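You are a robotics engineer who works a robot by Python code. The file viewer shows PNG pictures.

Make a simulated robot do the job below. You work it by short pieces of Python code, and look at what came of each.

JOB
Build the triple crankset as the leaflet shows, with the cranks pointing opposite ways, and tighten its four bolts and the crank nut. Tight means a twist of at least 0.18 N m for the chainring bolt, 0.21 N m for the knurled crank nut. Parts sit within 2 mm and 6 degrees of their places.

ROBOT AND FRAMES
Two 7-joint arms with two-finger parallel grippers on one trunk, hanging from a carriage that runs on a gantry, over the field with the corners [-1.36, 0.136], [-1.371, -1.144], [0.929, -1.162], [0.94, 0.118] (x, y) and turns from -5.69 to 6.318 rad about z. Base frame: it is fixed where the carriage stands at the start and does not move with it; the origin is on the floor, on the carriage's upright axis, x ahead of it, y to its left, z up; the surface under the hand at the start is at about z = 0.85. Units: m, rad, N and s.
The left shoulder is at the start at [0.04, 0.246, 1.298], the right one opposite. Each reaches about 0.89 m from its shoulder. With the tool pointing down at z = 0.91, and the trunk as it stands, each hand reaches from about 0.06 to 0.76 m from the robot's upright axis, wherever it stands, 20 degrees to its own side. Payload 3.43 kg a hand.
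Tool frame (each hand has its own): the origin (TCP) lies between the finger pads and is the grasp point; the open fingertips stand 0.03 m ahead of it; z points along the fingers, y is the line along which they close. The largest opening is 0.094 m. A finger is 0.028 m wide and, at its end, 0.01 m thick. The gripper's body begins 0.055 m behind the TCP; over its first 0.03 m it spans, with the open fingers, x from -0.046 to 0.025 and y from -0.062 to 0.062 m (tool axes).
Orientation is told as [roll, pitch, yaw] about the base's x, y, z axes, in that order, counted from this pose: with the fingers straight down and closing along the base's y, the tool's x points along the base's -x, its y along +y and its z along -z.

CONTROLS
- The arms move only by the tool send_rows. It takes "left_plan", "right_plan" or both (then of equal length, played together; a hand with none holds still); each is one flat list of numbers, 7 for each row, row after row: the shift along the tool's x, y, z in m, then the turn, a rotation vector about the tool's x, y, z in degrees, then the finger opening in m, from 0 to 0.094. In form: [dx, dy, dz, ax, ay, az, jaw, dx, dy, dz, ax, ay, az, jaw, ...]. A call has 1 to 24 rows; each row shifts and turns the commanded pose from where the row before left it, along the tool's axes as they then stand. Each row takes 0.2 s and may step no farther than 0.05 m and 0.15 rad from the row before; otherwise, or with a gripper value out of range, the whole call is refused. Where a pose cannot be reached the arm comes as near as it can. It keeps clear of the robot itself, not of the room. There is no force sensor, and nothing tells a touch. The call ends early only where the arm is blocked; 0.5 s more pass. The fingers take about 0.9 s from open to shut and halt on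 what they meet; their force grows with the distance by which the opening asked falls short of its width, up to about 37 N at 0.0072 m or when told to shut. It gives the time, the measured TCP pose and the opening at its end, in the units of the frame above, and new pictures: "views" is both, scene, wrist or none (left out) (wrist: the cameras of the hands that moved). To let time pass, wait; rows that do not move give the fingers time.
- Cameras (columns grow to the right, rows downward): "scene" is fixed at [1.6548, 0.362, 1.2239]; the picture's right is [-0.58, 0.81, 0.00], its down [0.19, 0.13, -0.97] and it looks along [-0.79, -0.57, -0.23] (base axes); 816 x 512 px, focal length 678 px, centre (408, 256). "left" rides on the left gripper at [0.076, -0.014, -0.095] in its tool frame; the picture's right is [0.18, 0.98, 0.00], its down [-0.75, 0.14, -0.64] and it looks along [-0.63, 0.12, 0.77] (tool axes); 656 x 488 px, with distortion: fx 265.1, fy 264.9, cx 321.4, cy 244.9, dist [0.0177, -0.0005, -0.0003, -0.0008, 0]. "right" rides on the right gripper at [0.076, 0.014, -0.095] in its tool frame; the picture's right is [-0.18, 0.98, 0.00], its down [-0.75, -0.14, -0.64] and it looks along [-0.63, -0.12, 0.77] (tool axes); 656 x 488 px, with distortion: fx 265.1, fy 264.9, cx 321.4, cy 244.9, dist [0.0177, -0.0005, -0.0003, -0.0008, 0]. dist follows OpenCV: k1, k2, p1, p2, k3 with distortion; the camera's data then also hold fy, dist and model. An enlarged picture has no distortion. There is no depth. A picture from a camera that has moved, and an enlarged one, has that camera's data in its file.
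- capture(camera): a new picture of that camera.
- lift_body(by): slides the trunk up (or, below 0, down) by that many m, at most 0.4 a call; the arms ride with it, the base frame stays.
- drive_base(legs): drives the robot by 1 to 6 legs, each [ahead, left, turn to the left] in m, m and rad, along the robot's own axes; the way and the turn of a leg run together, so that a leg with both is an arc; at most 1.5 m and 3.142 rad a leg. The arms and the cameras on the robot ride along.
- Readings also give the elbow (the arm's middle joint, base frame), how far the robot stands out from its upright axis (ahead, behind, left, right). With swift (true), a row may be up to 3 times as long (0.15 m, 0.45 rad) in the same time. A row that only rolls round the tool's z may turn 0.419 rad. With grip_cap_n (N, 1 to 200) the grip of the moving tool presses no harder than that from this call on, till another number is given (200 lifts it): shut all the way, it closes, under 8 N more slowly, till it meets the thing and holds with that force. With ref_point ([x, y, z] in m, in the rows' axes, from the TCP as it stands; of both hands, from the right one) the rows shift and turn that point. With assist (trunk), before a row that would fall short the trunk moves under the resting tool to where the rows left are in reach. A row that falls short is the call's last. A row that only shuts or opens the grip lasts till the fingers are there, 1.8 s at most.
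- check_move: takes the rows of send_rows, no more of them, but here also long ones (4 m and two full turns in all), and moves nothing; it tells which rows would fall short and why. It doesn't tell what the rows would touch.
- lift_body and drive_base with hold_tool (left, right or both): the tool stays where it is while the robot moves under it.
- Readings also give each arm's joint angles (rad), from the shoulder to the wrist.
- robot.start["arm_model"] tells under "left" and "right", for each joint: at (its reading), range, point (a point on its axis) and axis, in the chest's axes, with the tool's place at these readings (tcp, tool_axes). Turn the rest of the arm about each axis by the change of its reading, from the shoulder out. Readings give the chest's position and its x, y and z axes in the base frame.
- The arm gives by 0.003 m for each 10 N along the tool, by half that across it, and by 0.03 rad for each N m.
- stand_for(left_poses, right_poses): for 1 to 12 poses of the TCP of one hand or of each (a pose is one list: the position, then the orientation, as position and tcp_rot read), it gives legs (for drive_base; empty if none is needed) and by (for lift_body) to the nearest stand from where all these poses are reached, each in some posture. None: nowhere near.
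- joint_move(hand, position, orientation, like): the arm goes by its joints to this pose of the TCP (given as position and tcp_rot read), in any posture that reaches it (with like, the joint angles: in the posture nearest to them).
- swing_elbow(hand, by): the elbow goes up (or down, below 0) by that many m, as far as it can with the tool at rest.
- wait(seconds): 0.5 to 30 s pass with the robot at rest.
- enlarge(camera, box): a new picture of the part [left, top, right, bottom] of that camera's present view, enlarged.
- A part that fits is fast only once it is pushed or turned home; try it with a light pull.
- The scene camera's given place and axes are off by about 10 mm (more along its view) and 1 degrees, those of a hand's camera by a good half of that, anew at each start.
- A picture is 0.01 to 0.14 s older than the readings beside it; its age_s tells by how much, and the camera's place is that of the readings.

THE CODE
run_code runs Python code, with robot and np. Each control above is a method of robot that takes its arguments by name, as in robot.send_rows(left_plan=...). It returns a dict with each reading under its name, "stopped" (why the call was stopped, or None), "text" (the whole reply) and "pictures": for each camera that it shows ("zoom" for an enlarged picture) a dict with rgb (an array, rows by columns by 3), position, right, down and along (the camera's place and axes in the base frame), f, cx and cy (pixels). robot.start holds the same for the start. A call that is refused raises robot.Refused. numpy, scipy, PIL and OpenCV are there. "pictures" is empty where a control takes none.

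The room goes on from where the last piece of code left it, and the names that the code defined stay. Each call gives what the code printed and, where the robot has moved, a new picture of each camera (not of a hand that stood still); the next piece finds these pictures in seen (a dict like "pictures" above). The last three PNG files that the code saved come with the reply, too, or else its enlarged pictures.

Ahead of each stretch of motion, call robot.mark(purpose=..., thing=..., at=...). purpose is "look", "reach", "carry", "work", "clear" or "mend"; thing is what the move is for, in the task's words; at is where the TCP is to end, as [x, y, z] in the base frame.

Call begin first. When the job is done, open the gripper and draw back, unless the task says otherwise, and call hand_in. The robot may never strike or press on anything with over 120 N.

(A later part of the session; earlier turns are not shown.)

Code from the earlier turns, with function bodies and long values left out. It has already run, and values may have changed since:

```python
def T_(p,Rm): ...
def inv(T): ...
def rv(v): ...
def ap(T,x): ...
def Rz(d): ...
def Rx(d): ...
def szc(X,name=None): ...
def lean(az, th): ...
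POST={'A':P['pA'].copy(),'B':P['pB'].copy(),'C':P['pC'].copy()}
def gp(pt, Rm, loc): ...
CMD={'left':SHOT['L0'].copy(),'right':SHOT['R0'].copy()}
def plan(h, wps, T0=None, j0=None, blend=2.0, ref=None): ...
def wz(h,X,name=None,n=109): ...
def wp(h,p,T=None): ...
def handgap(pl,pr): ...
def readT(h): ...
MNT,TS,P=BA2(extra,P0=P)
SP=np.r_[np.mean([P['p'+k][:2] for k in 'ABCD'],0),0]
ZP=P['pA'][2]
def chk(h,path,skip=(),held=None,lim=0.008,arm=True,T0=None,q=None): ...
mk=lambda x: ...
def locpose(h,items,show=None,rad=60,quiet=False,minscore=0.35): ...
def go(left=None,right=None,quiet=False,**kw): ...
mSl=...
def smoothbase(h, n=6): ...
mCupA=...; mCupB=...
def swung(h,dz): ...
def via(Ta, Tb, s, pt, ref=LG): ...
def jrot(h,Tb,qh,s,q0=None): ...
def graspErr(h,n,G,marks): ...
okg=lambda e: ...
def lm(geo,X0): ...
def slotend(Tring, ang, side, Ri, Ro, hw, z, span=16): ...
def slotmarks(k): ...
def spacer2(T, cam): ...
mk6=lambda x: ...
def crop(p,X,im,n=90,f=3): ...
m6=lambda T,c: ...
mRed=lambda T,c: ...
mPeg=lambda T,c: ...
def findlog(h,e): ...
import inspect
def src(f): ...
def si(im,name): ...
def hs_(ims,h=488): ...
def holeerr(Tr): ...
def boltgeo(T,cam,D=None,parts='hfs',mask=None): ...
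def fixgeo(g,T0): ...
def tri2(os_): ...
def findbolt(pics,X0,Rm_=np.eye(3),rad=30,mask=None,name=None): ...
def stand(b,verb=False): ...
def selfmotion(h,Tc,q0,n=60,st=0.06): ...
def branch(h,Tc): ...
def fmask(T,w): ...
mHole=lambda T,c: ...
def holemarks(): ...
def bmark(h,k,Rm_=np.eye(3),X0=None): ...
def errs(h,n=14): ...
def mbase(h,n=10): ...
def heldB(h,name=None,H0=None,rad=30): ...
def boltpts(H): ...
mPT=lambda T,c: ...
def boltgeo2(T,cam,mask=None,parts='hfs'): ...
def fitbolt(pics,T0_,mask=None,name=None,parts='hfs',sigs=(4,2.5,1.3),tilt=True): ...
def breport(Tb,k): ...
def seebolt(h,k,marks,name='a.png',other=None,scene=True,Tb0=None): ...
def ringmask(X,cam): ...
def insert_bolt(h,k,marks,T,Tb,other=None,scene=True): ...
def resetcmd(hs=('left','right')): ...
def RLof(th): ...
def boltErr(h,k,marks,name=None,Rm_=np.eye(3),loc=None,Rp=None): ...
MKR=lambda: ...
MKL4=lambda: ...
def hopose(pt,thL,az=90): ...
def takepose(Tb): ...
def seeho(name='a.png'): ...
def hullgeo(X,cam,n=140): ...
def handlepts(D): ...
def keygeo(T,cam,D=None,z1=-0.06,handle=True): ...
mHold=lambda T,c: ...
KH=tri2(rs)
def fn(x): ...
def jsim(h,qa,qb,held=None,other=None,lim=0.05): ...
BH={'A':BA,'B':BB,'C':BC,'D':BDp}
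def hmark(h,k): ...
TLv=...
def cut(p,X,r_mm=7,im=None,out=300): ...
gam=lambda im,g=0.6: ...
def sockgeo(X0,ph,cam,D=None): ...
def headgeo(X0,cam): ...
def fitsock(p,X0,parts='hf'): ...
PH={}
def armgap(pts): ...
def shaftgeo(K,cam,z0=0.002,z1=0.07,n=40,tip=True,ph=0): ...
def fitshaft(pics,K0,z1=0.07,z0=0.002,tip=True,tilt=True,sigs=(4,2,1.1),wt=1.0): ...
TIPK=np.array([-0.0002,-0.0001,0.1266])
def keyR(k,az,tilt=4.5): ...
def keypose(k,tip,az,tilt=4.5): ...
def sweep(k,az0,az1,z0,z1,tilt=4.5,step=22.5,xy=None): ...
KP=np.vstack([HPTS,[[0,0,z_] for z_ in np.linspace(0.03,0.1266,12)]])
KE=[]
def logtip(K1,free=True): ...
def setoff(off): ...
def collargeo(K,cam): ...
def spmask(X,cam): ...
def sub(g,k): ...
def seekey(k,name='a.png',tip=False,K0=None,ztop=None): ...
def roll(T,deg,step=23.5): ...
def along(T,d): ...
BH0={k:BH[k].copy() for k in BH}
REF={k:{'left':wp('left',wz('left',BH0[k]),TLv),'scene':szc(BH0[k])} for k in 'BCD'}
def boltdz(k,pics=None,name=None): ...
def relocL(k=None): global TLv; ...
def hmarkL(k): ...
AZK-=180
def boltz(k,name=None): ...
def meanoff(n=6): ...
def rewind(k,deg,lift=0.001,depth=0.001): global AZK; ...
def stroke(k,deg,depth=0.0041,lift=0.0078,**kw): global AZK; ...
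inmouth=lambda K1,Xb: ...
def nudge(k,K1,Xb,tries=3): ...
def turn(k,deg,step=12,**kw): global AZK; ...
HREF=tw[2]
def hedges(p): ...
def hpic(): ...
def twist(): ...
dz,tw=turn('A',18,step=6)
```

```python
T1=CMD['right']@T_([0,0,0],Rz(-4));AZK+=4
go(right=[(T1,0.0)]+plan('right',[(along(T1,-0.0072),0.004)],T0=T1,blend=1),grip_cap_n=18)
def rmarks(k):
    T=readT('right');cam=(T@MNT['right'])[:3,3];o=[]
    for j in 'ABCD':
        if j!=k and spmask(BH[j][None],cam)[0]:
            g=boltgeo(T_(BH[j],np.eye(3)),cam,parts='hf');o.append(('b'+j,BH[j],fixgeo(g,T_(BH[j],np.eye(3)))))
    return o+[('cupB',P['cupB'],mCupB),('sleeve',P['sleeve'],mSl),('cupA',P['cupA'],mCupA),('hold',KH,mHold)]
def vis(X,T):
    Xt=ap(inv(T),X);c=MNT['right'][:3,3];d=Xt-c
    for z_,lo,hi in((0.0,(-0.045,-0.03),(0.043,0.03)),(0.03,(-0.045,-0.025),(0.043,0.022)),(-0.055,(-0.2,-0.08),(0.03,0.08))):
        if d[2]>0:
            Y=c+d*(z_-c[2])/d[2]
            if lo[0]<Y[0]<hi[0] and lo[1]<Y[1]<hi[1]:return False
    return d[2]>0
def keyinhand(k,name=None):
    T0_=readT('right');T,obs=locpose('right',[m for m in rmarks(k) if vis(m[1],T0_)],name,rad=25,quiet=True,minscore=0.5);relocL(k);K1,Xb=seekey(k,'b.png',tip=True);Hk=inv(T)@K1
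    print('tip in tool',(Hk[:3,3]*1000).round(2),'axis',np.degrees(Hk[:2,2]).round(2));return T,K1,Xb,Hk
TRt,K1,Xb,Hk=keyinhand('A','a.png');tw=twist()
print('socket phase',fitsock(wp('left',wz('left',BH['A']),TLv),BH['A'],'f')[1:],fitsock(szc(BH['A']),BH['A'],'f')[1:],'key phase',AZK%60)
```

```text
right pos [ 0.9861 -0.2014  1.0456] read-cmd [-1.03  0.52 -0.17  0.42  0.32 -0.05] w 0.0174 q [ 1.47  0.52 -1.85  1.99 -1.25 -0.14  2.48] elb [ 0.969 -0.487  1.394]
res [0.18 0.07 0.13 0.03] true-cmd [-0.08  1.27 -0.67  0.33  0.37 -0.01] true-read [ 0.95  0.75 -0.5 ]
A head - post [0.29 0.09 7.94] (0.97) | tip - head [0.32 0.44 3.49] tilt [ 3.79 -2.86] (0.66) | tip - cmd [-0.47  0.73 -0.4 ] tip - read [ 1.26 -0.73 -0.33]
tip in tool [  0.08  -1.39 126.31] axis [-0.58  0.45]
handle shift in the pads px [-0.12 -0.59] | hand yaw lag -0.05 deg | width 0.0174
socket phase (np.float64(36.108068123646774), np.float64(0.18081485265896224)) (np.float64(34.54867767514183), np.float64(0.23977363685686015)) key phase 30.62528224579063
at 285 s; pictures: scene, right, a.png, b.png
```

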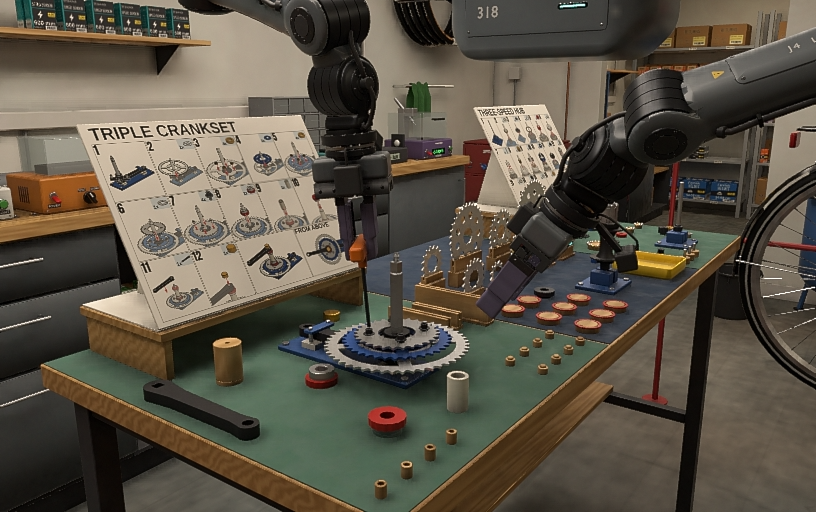

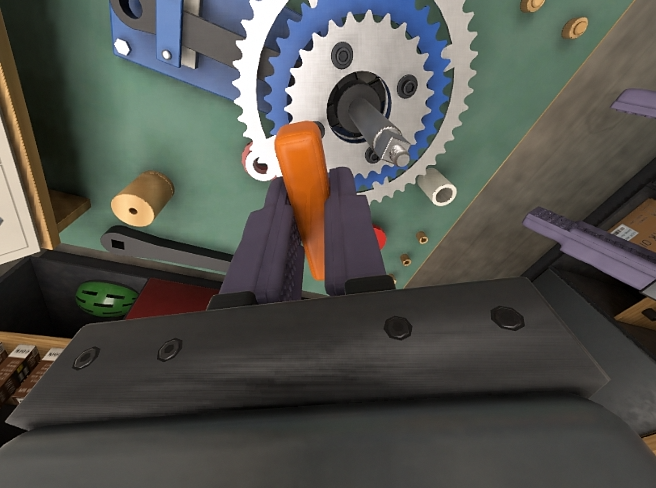

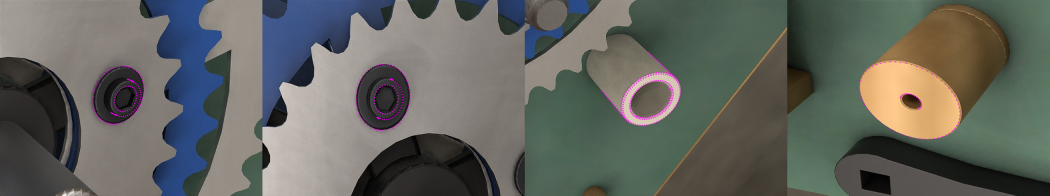

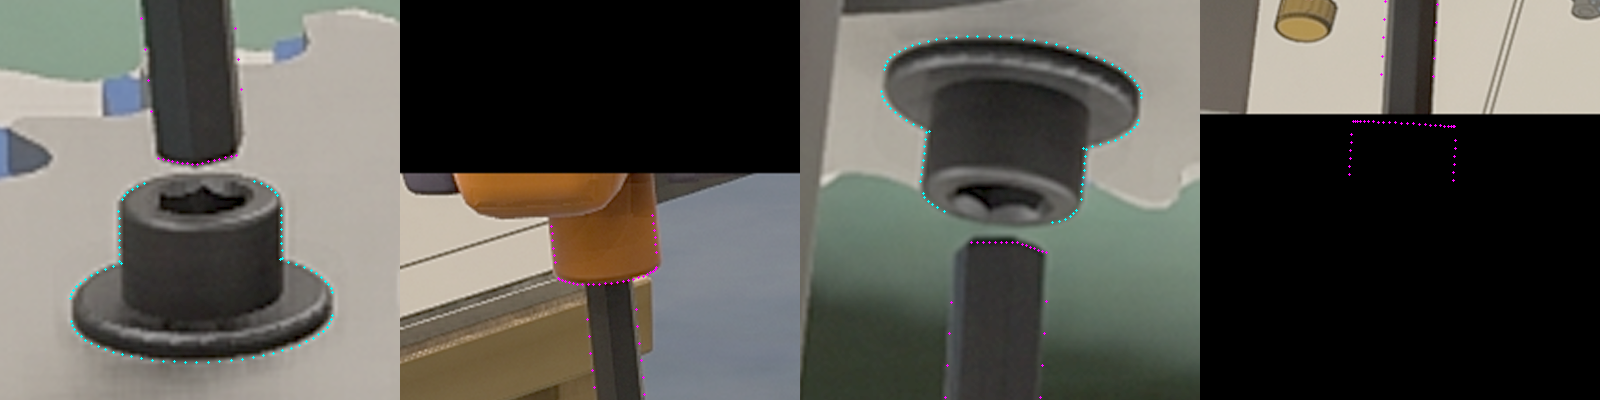

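```python
logtip(K1)
def rewind(k,deg,lift=0.001,depth=0.0008,**kw):
    global AZK
    setoff(meanoff());T1=along(CMD['right'],-lift);pr=([(T1,0.0)] if lift else [])+roll(T1,-deg);AZK+=deg
    Tp=keypose(k,BH[k]+[0,0,-depth],AZK);pr+=plan('right',[(Tp,0.002)],T0=pr[-1][0],blend=1);go(right=pr,quiet=True,**kw)
    relocL(k);K1,Xb=seekey(k);logtip(K1);return K1,Xb
K1,Xb=rewind('A',184.5,lift=0,grip_cap_n=200)
K1,Xb,ok=nudge('A',K1,Xb,2);print(ok);tw=twist()
if ok:
    dz,K1,Xb=stroke('A',50,depth=0.0038,lift=0,grip_cap_n=9);tw=twist();si(hs_([HREF['rgb'],tw[2]['rgb']]),'c.png')
```

```text
A head - post [0.29 0.16 7.94] (0.96) | tip - head [0.31 1.77 0.95] tilt [ 2.92 -3.97] (0.83) | tip - cmd [0.35 1.74 1.68] tip - read [1.93 0.86 0.63]
A head - post [0.26 0.12 7.91] (0.96) | tip - head [-0.14  1.5   0.9 ] tilt [ 2.81 -4.05] (0.83) | tip - cmd [-0.13  1.44  1.59] tip - read [ 0.89  1.04 -0.28]
A head - post [0.27 0.08 7.92] (0.97) | tip - head [-0.09 -0.17 -1.39] tilt [ 2.46 -3.79] (0.85) | tip - cmd [-0.07 -0.27 -0.69] tip - read [0.94 0.77 0.14]
True
handle shift in the pads px [0.5  0.02] | hand yaw lag -0.03 deg | width 0.017
right pos [ 0.9855 -0.2025  1.0378] read-cmd [-1.14 -0.98 -0.49  0.39  0.08  0.18] w 0.0176 q [ 1.64  0.45 -2.09  2.   -1.03 -0.08  0.18] elb [ 0.975 -0.473  1.438]
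A bolt sank (dz, side, ncc) {'scene': (-3.68, -0.01, 0.8), 'left': (-3.83, 0.09, 0.78)}
A head - post [0.26 0.07 7.82] (0.97) | tip - head [ 0.02  0.14 -2.59] tilt [ 2.4 -3.5] (0.88) | tip - cmd [-0.02 -0.16  1.01] tip - read [ 1.31 -0.02  1.43]
handle shift in the pads px [-3.64 -0.78] | hand yaw lag 0.18 deg | width 0.0176
at 291 s; pictures: scene, right, a.png, b.png, c.png
```

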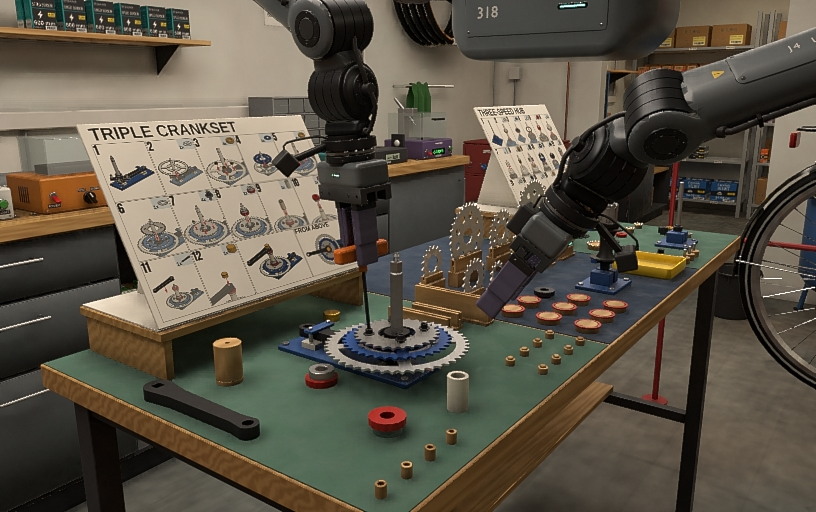

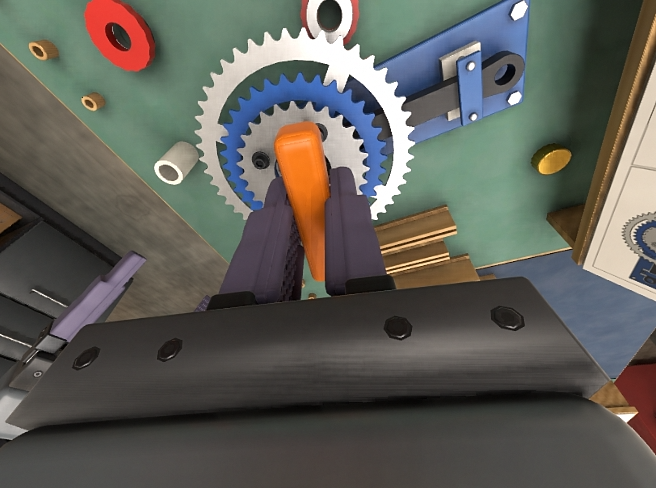

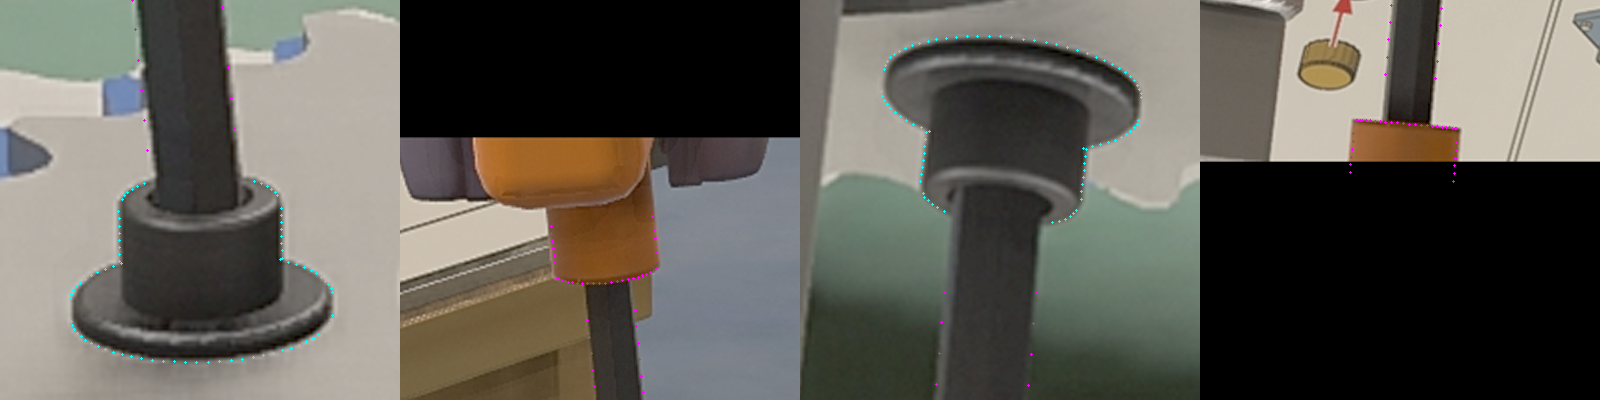

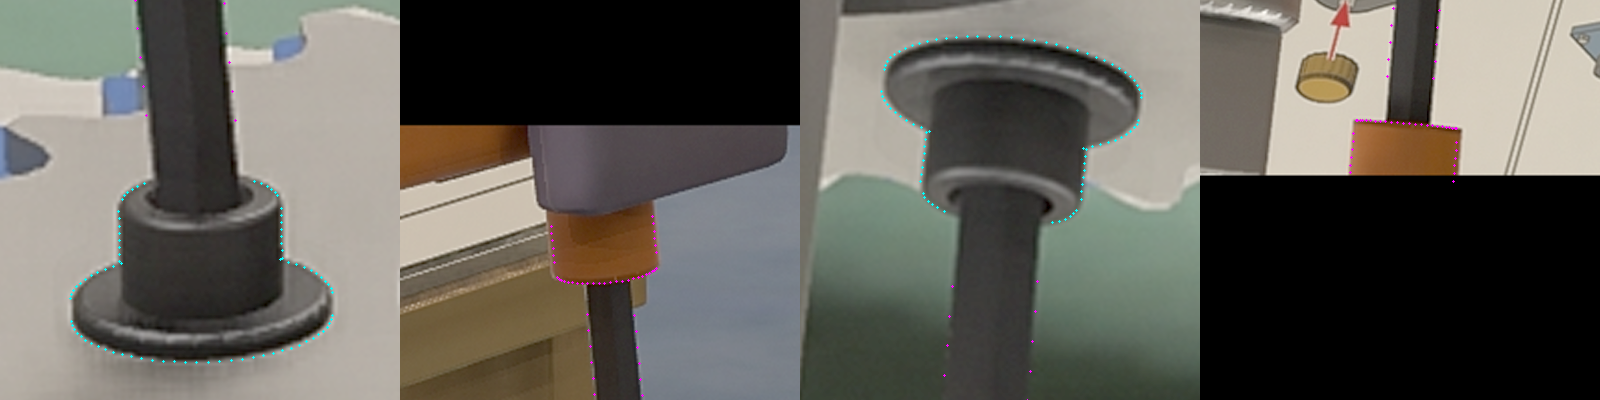

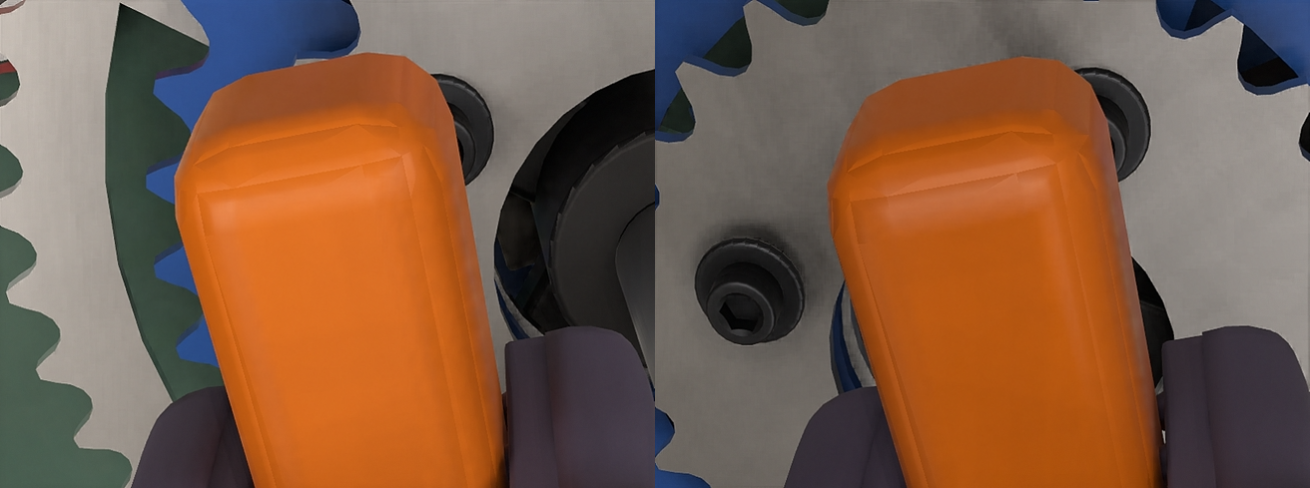

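```python
dz,tw=turn('A',45,step=12);K1,Xb=seekey('A','b.png');si(hs_([HREF['rgb'],tw[2]['rgb']]),'c.png')
```

```text
A bolt sank (dz, side, ncc) {'scene': (-3.76, -0.02, 0.79), 'left': (-3.91, 0.08, 0.79)}
handle shift in the pads px [-5.68 -1.88] | hand yaw lag 0.10 deg | width 0.0176
az -59.9 q [ 1.55  0.48 -2.    1.98 -1.11 -0.12  0.92]
A head - post [0.26 0.07 7.73] (0.97) | tip - head [-0.    0.15 -2.64] tilt [ 2.8 -3.4] (0.87) | tip - cmd [-0.2  -0.21  0.87] tip - read [ 0.95 -0.33  0.51]
at 292 s; pictures: scene, right, b.png, c.png
```

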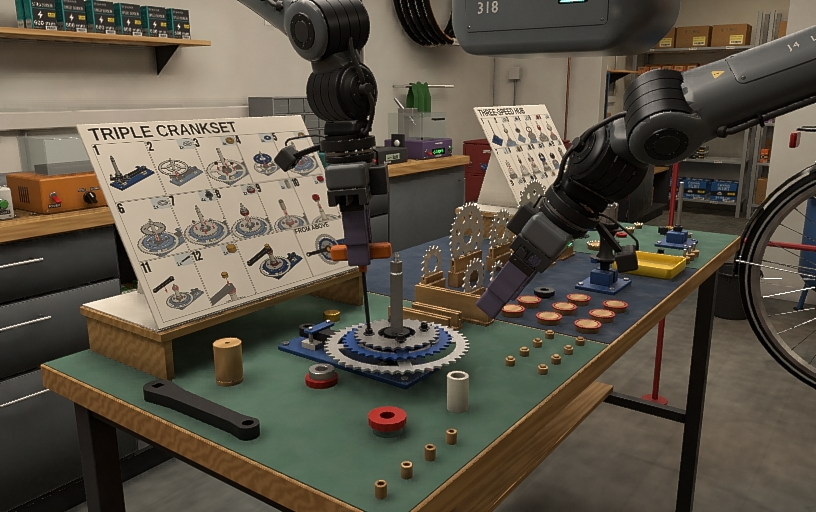

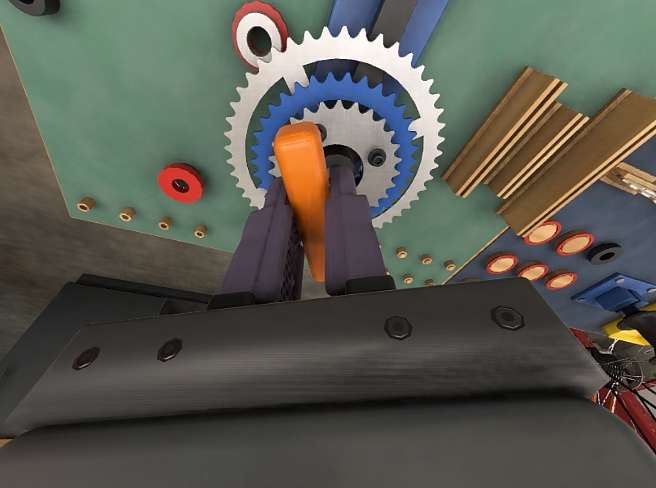

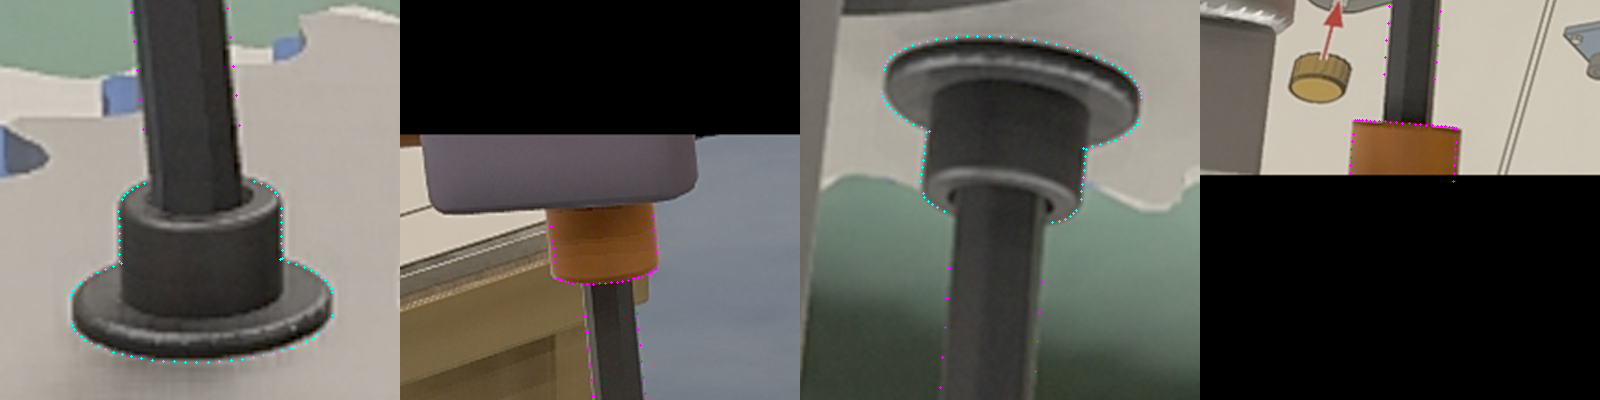

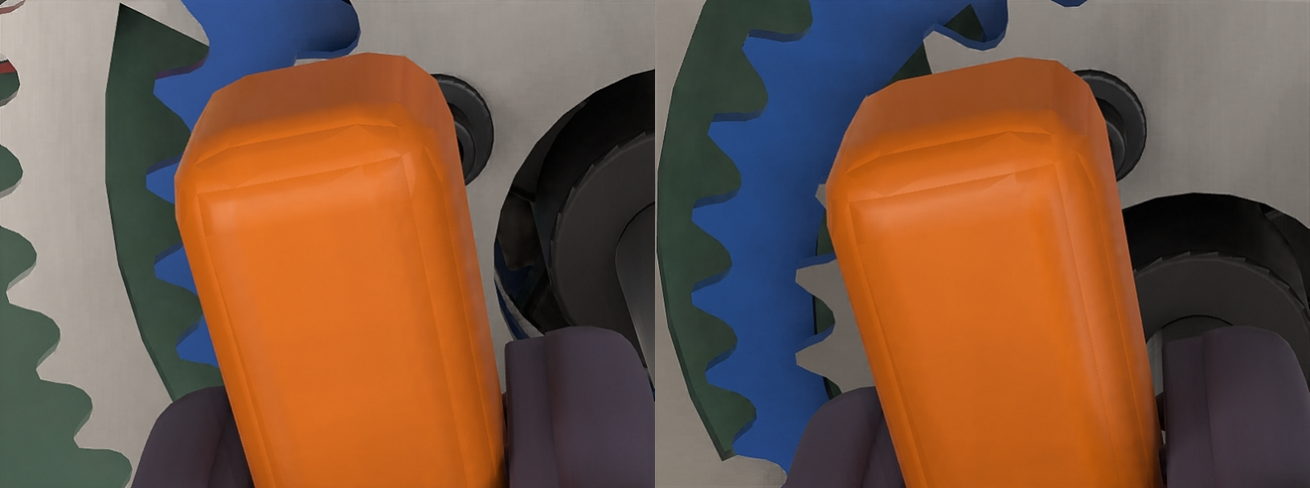

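```python
dz,tw=turn('A',45,step=12);K1,Xb=seekey('A','b.png');si(hs_([HREF['rgb'],tw[2]['rgb']]),'c.png')
```

```text
A bolt sank (dz, side, ncc) {'scene': (-3.83, -0.01, 0.79), 'left': (-3.99, 0.09, 0.78)}
handle shift in the pads px [-8.06 -4.12] | hand yaw lag 0.18 deg | width 0.0176
az -104.9 q [ 1.5   0.5  -1.92  1.98 -1.19 -0.14  1.7 ]
A head - post [0.24 0.06 7.64] (0.97) | tip - head [ 0.06 -0.04 -2.51] tilt [ 3.12 -2.39] (0.88) | tip - cmd [-0.31 -0.36  0.93] tip - read [ 1.1  -1.66 -0.04]
at 294 s; pictures: scene, right, b.png, c.png
```

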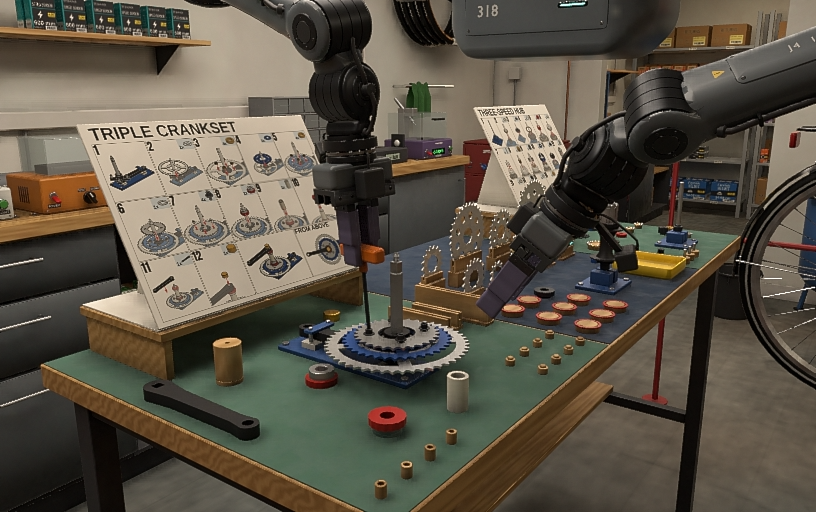

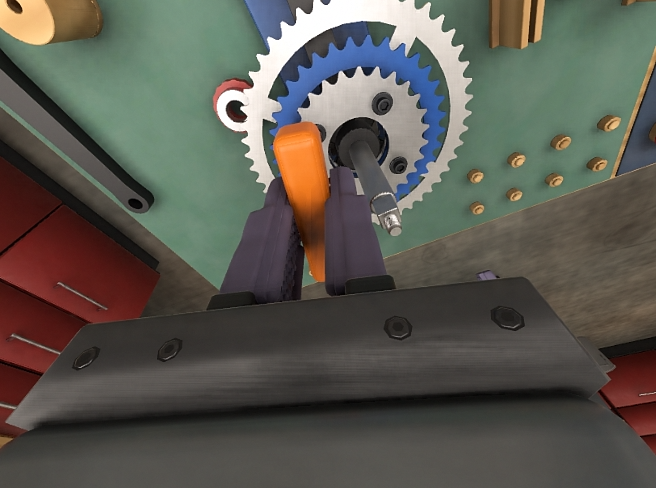

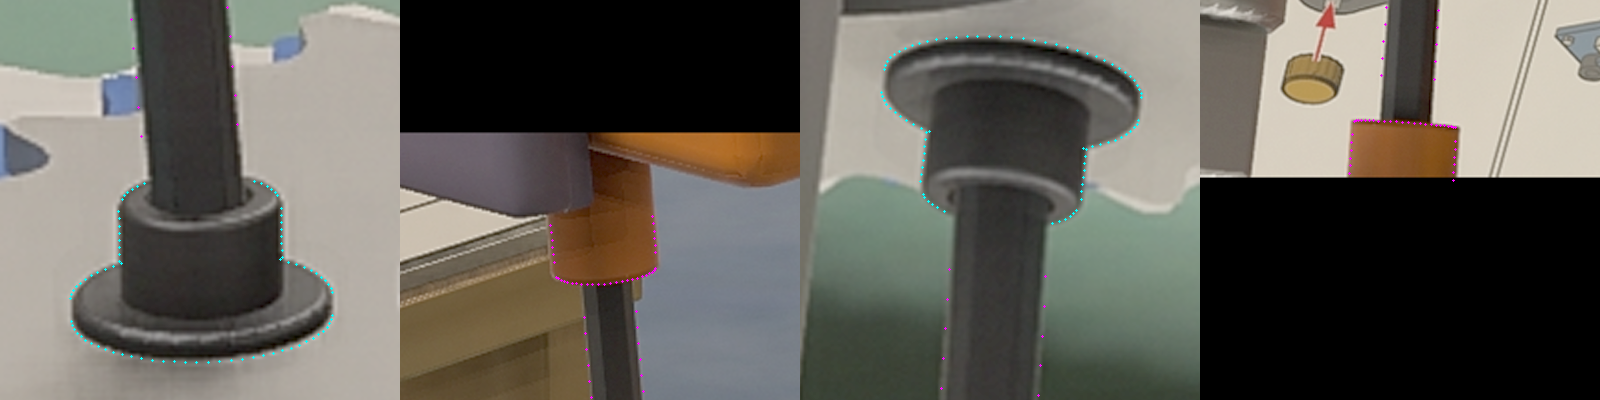

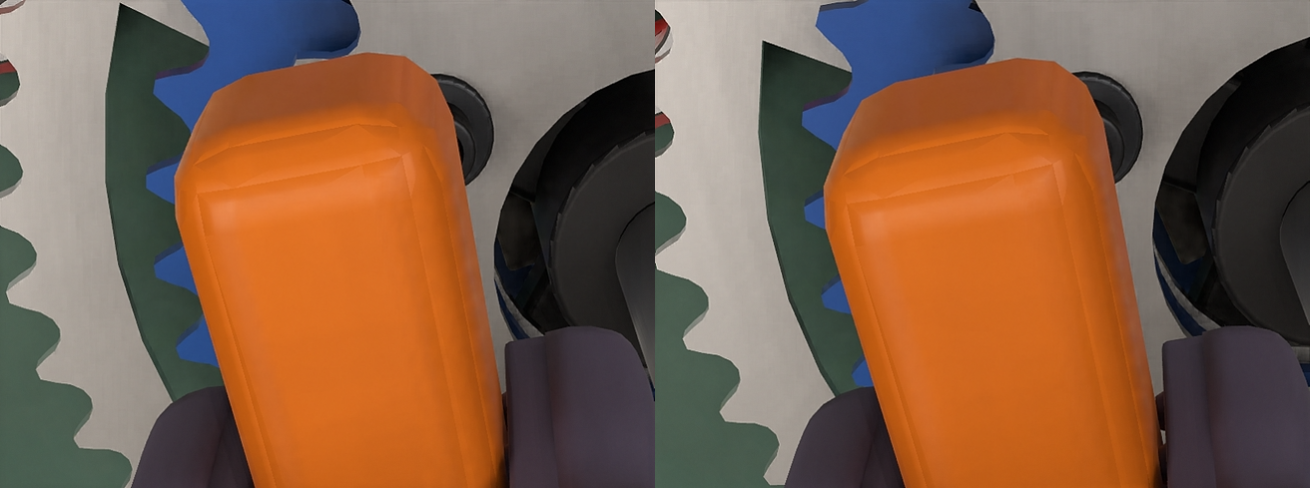

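```python
dz,tw=turn('A',52,step=11);K1,Xb=seekey('A','b.png');si(hs_([HREF['rgb'],tw[2]['rgb']]),'c.png')
```

```text
A bolt sank (dz, side, ncc) {'scene': (-3.91, -0.03, 0.78), 'left': (-4.06, 0.06, 0.78)}
handle shift in the pads px [-10.02  -6.17] | hand yaw lag 0.55 deg | width 0.018
az -156.9 q [ 1.42  0.52 -1.82  1.97 -1.26 -0.18  2.58]
A head - post [0.28 0.09 7.59] (0.97) | tip - head [ 0.02  0.03 -2.64] tilt [ 3.62 -2.78] (0.87) | tip - cmd [-0.39 -0.08  0.75] tip - read [ 1.47 -1.79  0.01]
at 295 s; pictures: scene, right, b.png, c.png
```

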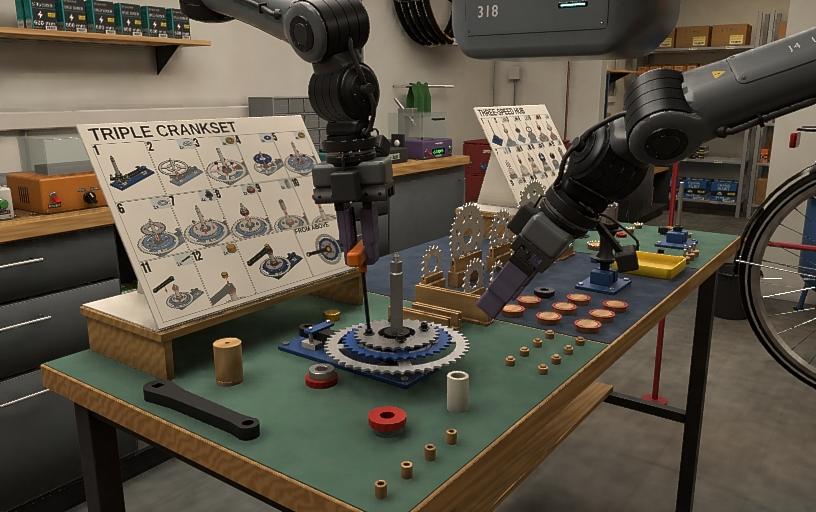

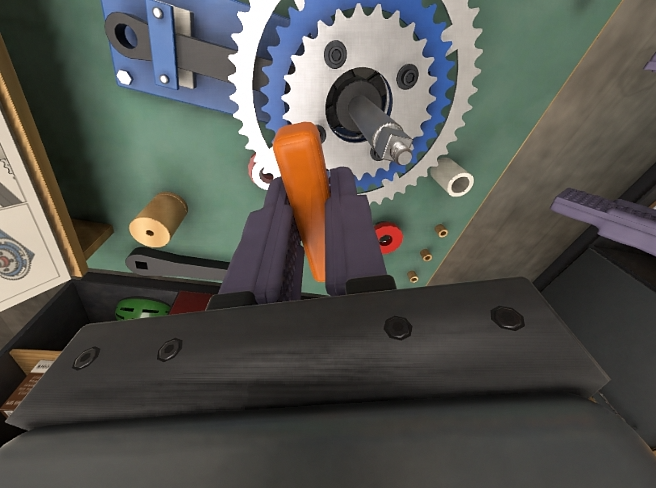

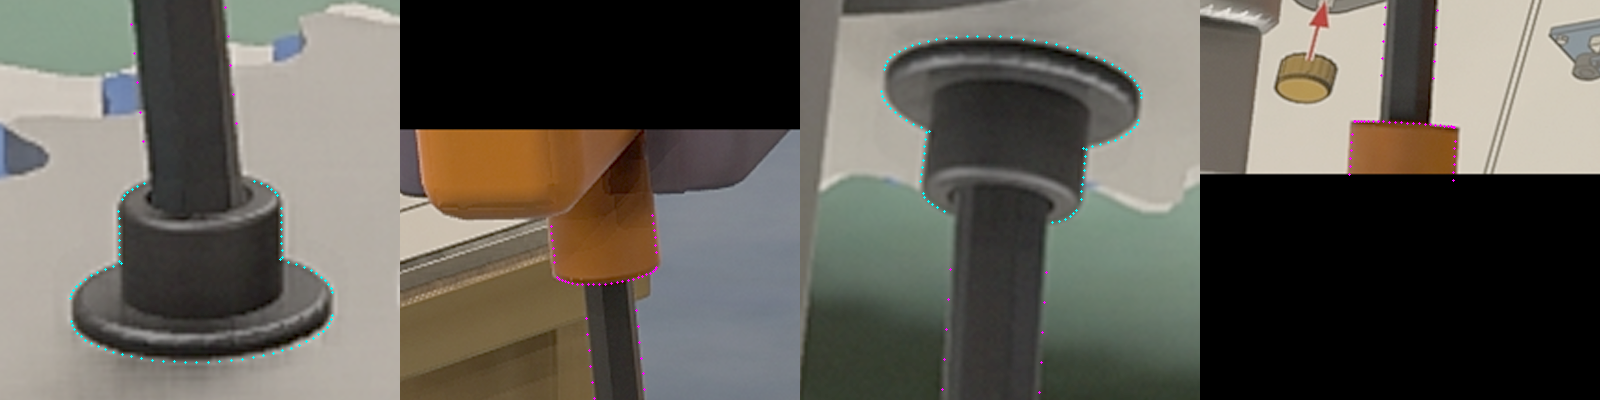

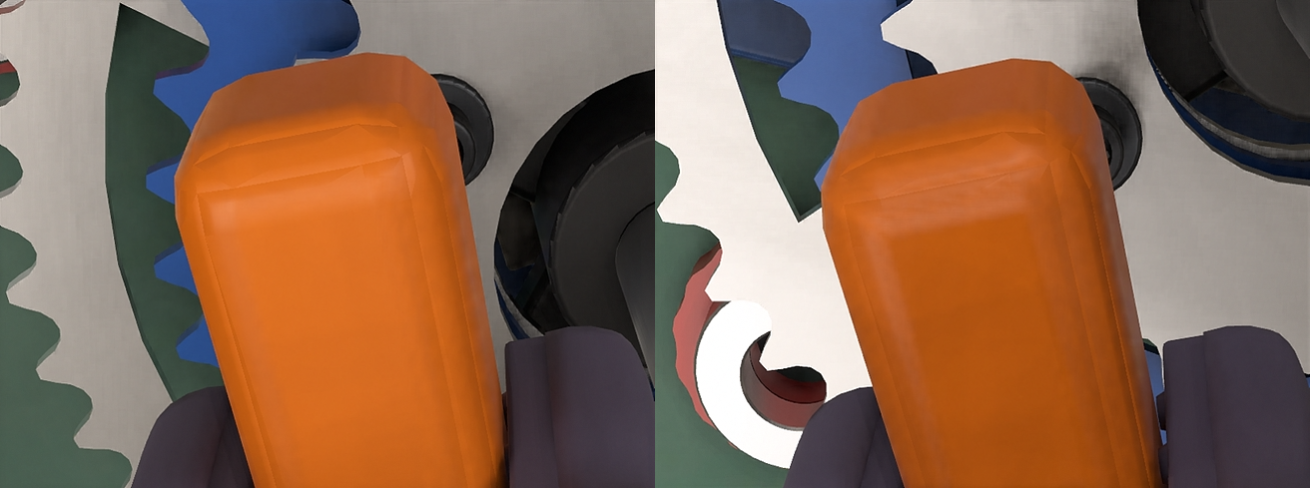

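```python
TOT={'A':1495.,'B':0.,'C':0.,'D':0.}
T1=CMD['right']@T_([0,0,0],Rz(-5));AZK+=5
go(right=[(T1,0.0)]+plan('right',[(along(T1,-0.012),0.005)],T0=T1,blend=1),grip_cap_n=200)
tw=twist();boltz('A')
TRt,K1,Xb,Hk=keyinhand('A','a.png')
print('socket phase',fitsock(wp('left',wz('left',BH['A']),TLv),BH['A'],'f')[1:],fitsock(szc(BH['A']),BH['A'],'f')[1:],'key phase',AZK%60)
s1=szc([SP[0],SP[1],0.908]);si(s1['rgb'],'c.png')
for k in 'BCD':
    boltdz(k);p=wp('left',wz('left',BH[k]),TLv);print(k,PH[k],fitsock(p,BH[k])[1:],fitsock(wp('right',wz('right',BH[k]),TRt),BH[k])[1:] if k!='B' else fitsock(szc(BH[k]),BH[k])[1:])
```

```text
right pos [ 0.9841 -0.2039  1.0377] read-cmd [ -2.8   -0.63 -12.38   0.58  -0.02   0.05] w 0.0169 q [ 1.43  0.53 -1.83  1.98 -1.26 -0.18  2.5 ] elb [ 0.963 -0.493  1.381]
handle shift in the pads px [-3.81 -1.79] | hand yaw lag 0.05 deg | width 0.0169
A bolt sank (dz, side, ncc) {'scene': (-3.89, -0.02, 0.79), 'left': (-4.07, 0.09, 0.78)}
res [0.23 0.14 0.24 0.06] true-cmd [ -2.08   0.12 -12.38   0.42   0.05   0.19] true-read [0.73 0.75 0.  ]
A head - post [0.26 0.08 7.59] (0.97) | tip - head [ 0.07 -0.2  -2.45] tilt [ 3.28 -3.07] (0.79) | tip - cmd [ -1.02   0.34 -11.02] tip - read [ 1.75 -0.3   1.28]
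tip in tool [ -0.91  -1.16 125.2 ] axis [-0.31  0.45]
socket phase (np.float64(13.260163319880883), np.float64(0.13472441702772794)) (np.float64(6.524715509359627), np.float64(0.12563447416139986)) key phase 28.12528224579063
B bolt sank (dz, side, ncc) {'scene': (-0.01, -0.0, 0.96), 'left': (0.71, 0.22, 0.97)}
B 59.42892883371619 (np.float64(58.22534141666076), np.float64(0.18296239855076668)) (np.float64(57.93416347904263), np.float64(0.09537865101467269))
C bolt sank (dz, side, ncc) {'scene': (0.01, 0.0, 0.98), 'left': (0.7, 0.26, 0.98)}
C 9.70246144291742 (np.float64(7.368820488789453), np.float64(0.19456954890105338)) (np.float64(7.786757622364703), np.float64(0.459418927139135))
D bolt sank (dz, side, ncc) {'left': (0.6, 0.17, 0.98)}
D 45.96104704781861 (np.float64(43.16134992370223), np.float64(0.16969965010794497)) (np.float64(42.03592082814434), np.float64(0.27224195210934))
at 296 s; pictures: scene, right, a.png, b.png, c.png
```

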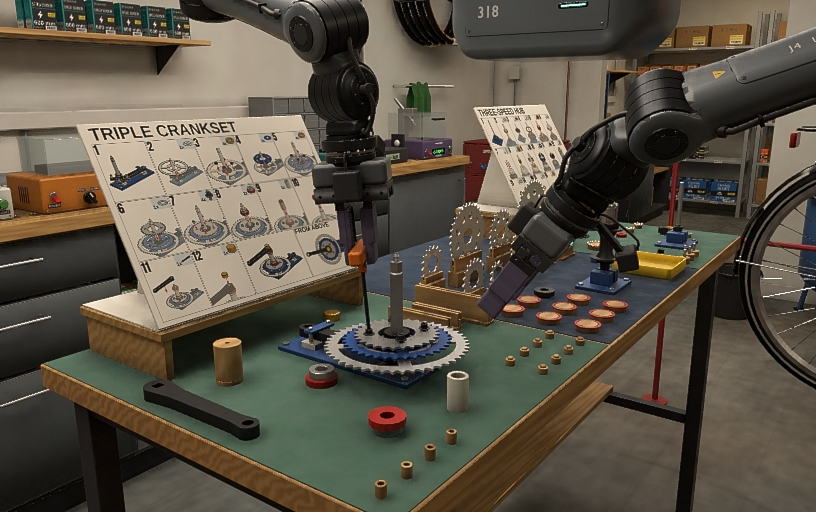

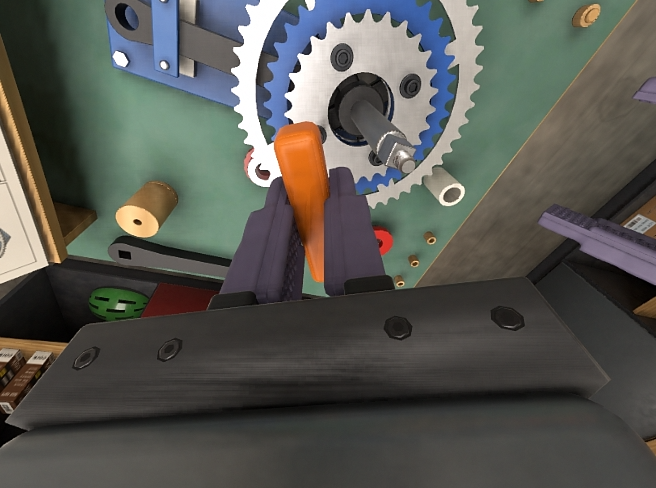

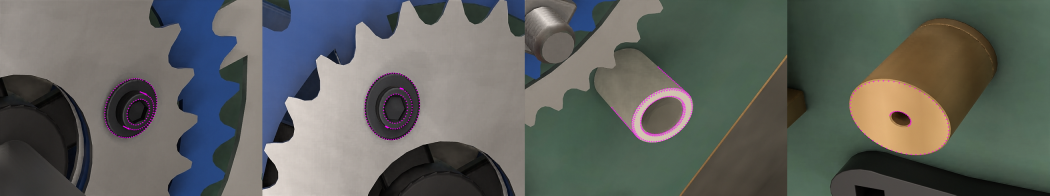

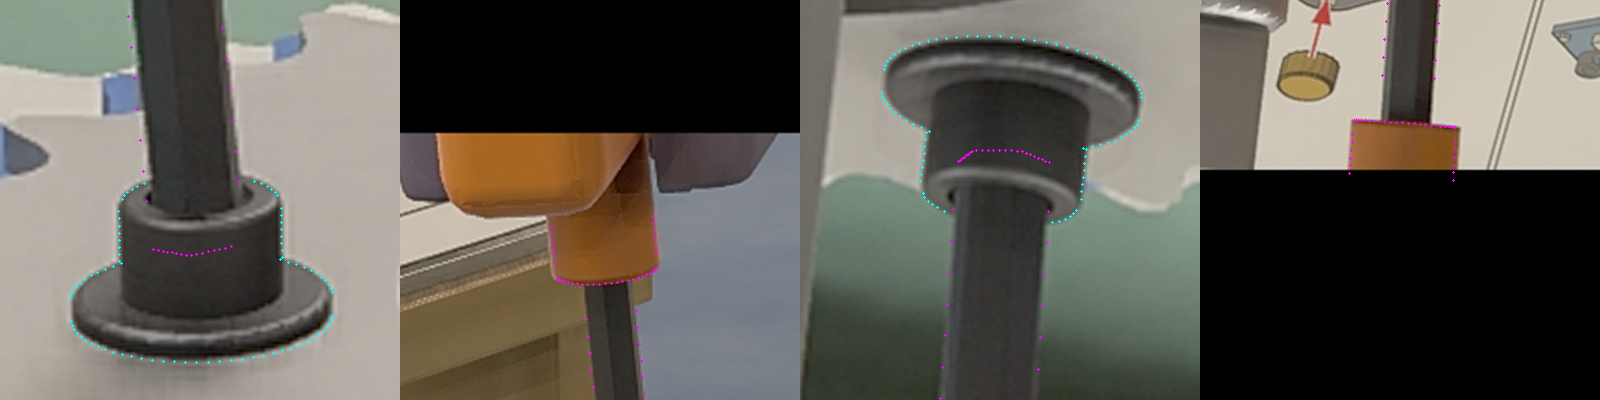

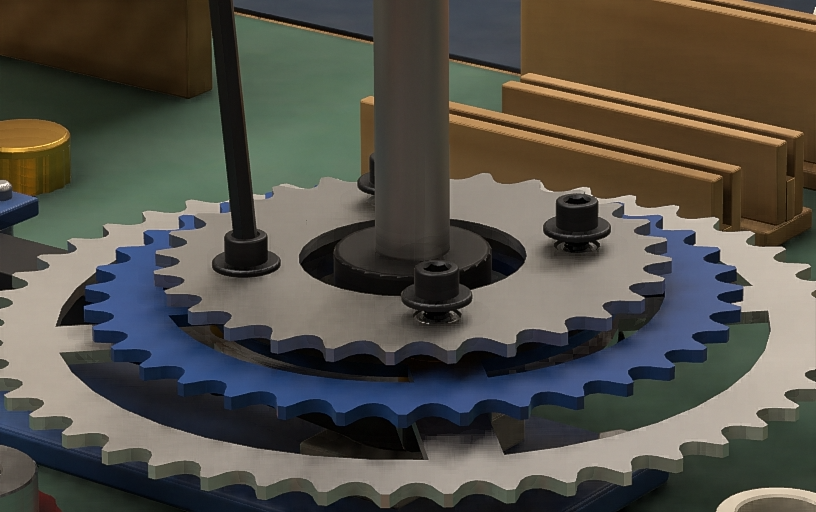

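```python
robot.mark(purpose='mend',thing='hex key',at=[float(v) for v in CMD['right'][:3,3]])
T1=keypose('A',BH['A']+[0,0,-0.0015],AZK,3.2);T2=keypose('A',BH['A']+[0,0,-0.0015],AZK,1.5);T3=keypose('A',BH['A']+[0,0,0.004],AZK,1.5)
go(right=plan('right',[(T1,0.005),(T2,0.002),(T3,0.003)],blend=1,ref=TIPK))
tw=twist();boltz('A');TRt,K1,Xb,Hk=keyinhand('A')
```

```text
right pos [ 0.9805 -0.1986  1.0444] read-cmd [-1.4  -1.47 -1.66  0.29  0.17 -0.2 ] w 0.0169 q [ 1.5   0.47 -1.89  2.01 -1.25 -0.19  2.6 ] elb [ 0.973 -0.473  1.396]
handle shift in the pads px [-3.1  -1.24] | hand yaw lag -0.20 deg | width 0.0169
A bolt sank (dz, side, ncc) {'scene': (-3.9, -0.02, 0.8), 'left': (-1.99, 0.14, 0.2)}
res [0.14 0.09 0.14 0.03] true-cmd [-0.63  0.17 -0.87  0.16  0.21 -0.12] true-read [0.77 1.64 0.78]
A head - post [0.25 0.06 7.57] (0.96) | tip - head [-0.12  0.64  4.28] tilt [ 1.28 -1.23] (0.67) | tip - cmd [-0.12  0.53  0.14] tip - read [1.65 1.35 1.77]
tip in tool [ -1.04  -0.52 125.58] axis [-0.02 -0.01]
at 298 s; pictures: scene, right, b.png
```

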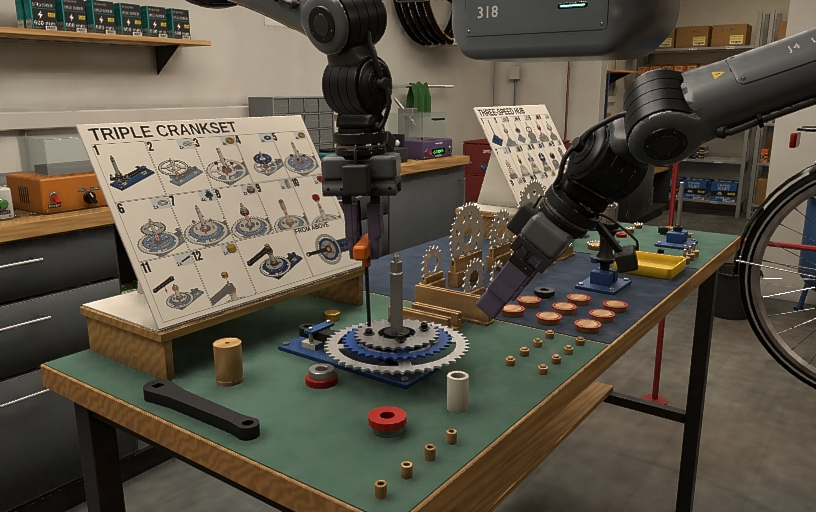

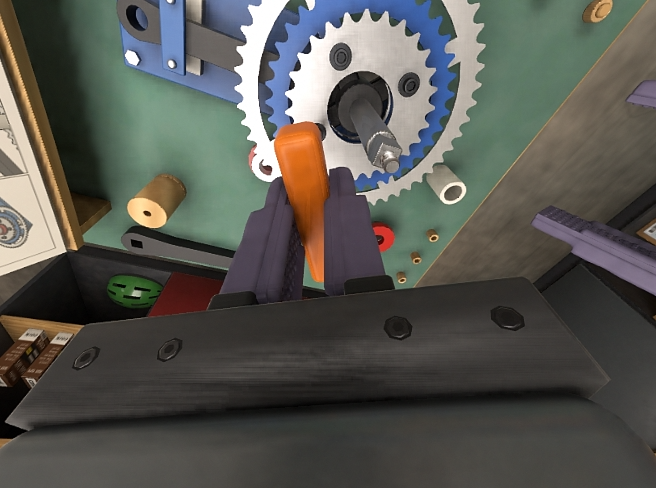

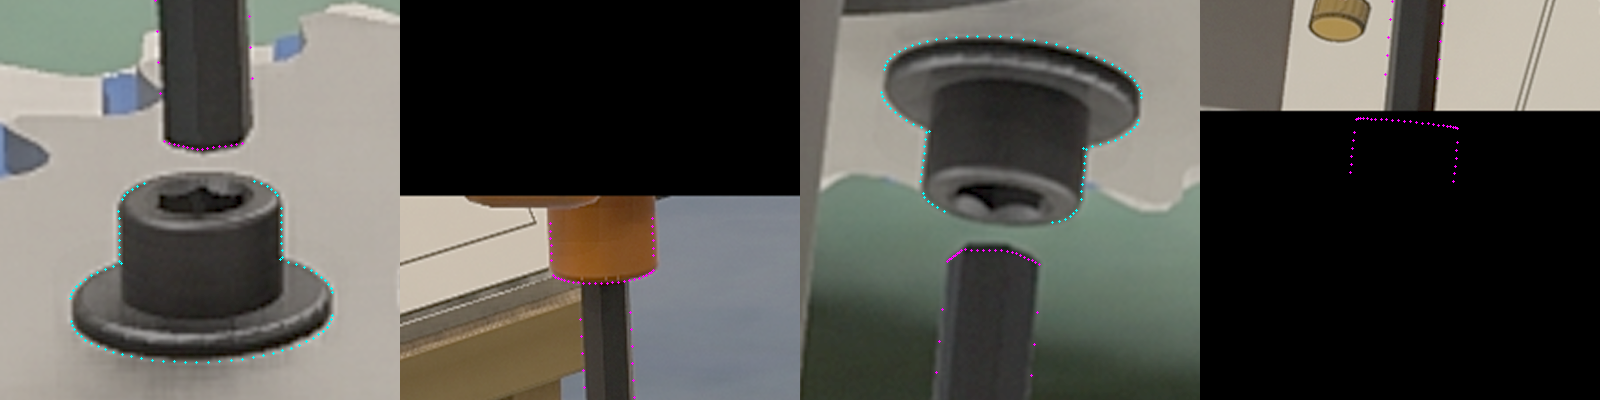

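```python
relocL('A')
for k in 'BCD':REF[k]={'left':wp('left',wz('left',BH0[k]),TLv),'scene':szc(BH0[k])}
exec(inspect.getsource(boltdz).replace('np.arange(-3.6,0.7,0.1)','np.arange(-5.0,0.7,0.1)'))
PH.update(B=58.5,C=7.7,D=44.0)
TIPK=np.array([-0.0008,-0.0003,0.1256]);HK=T_(TIPK,Rx(180));KE[:]=[];logtip(K1);print(KE[-1][0]*1000)
KE.append((np.array([0.0012,0.0007,0.0]),True,None,0))
def keyR2(u,az,tilt):
    u=np.array(u[:2]);u=u/np.linalg.norm(u);return rv(np.radians(tilt)*np.array([-u[1],u[0],0]))@lean(az,0)
def transfer(k0,k1,az0,az1,t0,t1,zend=0.004,n=None):
    a0=np.arctan2(*(POST[k0]-SP)[[1,0]]);a1=np.arctan2(*(POST[k1]-SP)[[1,0]]);a1=a0+(a1-a0+np.pi)%(2*np.pi)-np.pi
    p0=ap(CMD['right'],TIPK);p1=BH[k1]+[0,0,zend];n=n or max(8,int(np.ceil(abs(az1-az0)/21))+1);out=[]
    for i in range(1,n+1):
        s_=i/n;sm=np.clip((s_-0.08)/0.8,0,1);sm=sm*sm*(3-2*sm);an=a0+(a1-a0)*sm;u=np.array([np.cos(an),np.sin(an)])
        e0=p0[:2]-SP[:2]-0.038*np.array([np.cos(a0),np.sin(a0)]);e1=p1[:2]-SP[:2]-0.038*np.array([np.cos(a1),np.sin(a1)])
        xy=SP[:2]+0.038*u+e0*(1-sm)+e1*sm;zt=ZP+0.0195;z=np.interp(s_,[0,0.2,0.75,1],[p0[2],zt,zt,p1[2]])
        out.append((gp(np.r_[xy,z],keyR2(u,az0+(az1-az0)*min(1,s_*n/(n-1)),t0+(t1-t0)*sm),TIPK),0.0))
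    return out
setoff(meanoff())
pr=transfer('A','B',AZK,PH['B']+60,1.5,4.3)
r_=chk('right',pr,held=KP,lim=0.012,skip=('boltA',));print(handgap([(TLv,0.072)],pr))
robot.mark(purpose='carry',thing='hex key',at=[float(v) for v in pr[-1][0][:3,3]])
if r_[0]>2:
    go(right=pr,swift=True);AZK=PH['B']+60
    TRt,K1,Xb,Hk=keyinhand('B');print(logtip(K1)*1000)
```

```text
[0.3156 2.9786 0.0449]
right 14 rows; near: [(2.0, 13, 'held', 'boltB'), (8.6, 5, 'held', 'thread'), (11.0, 0, 'held', 'smallon')] | arm gap 0.162 thread, ik err 0.0000, margin 0.23 [ 1.9  -0.01 -2.34  1.9  -0.79  0.16 -1.83]
0.06020317611010706
at 298 s; pictures: 1371_zoom.png, 1372_zoom.png, 1373_zoom.png
```

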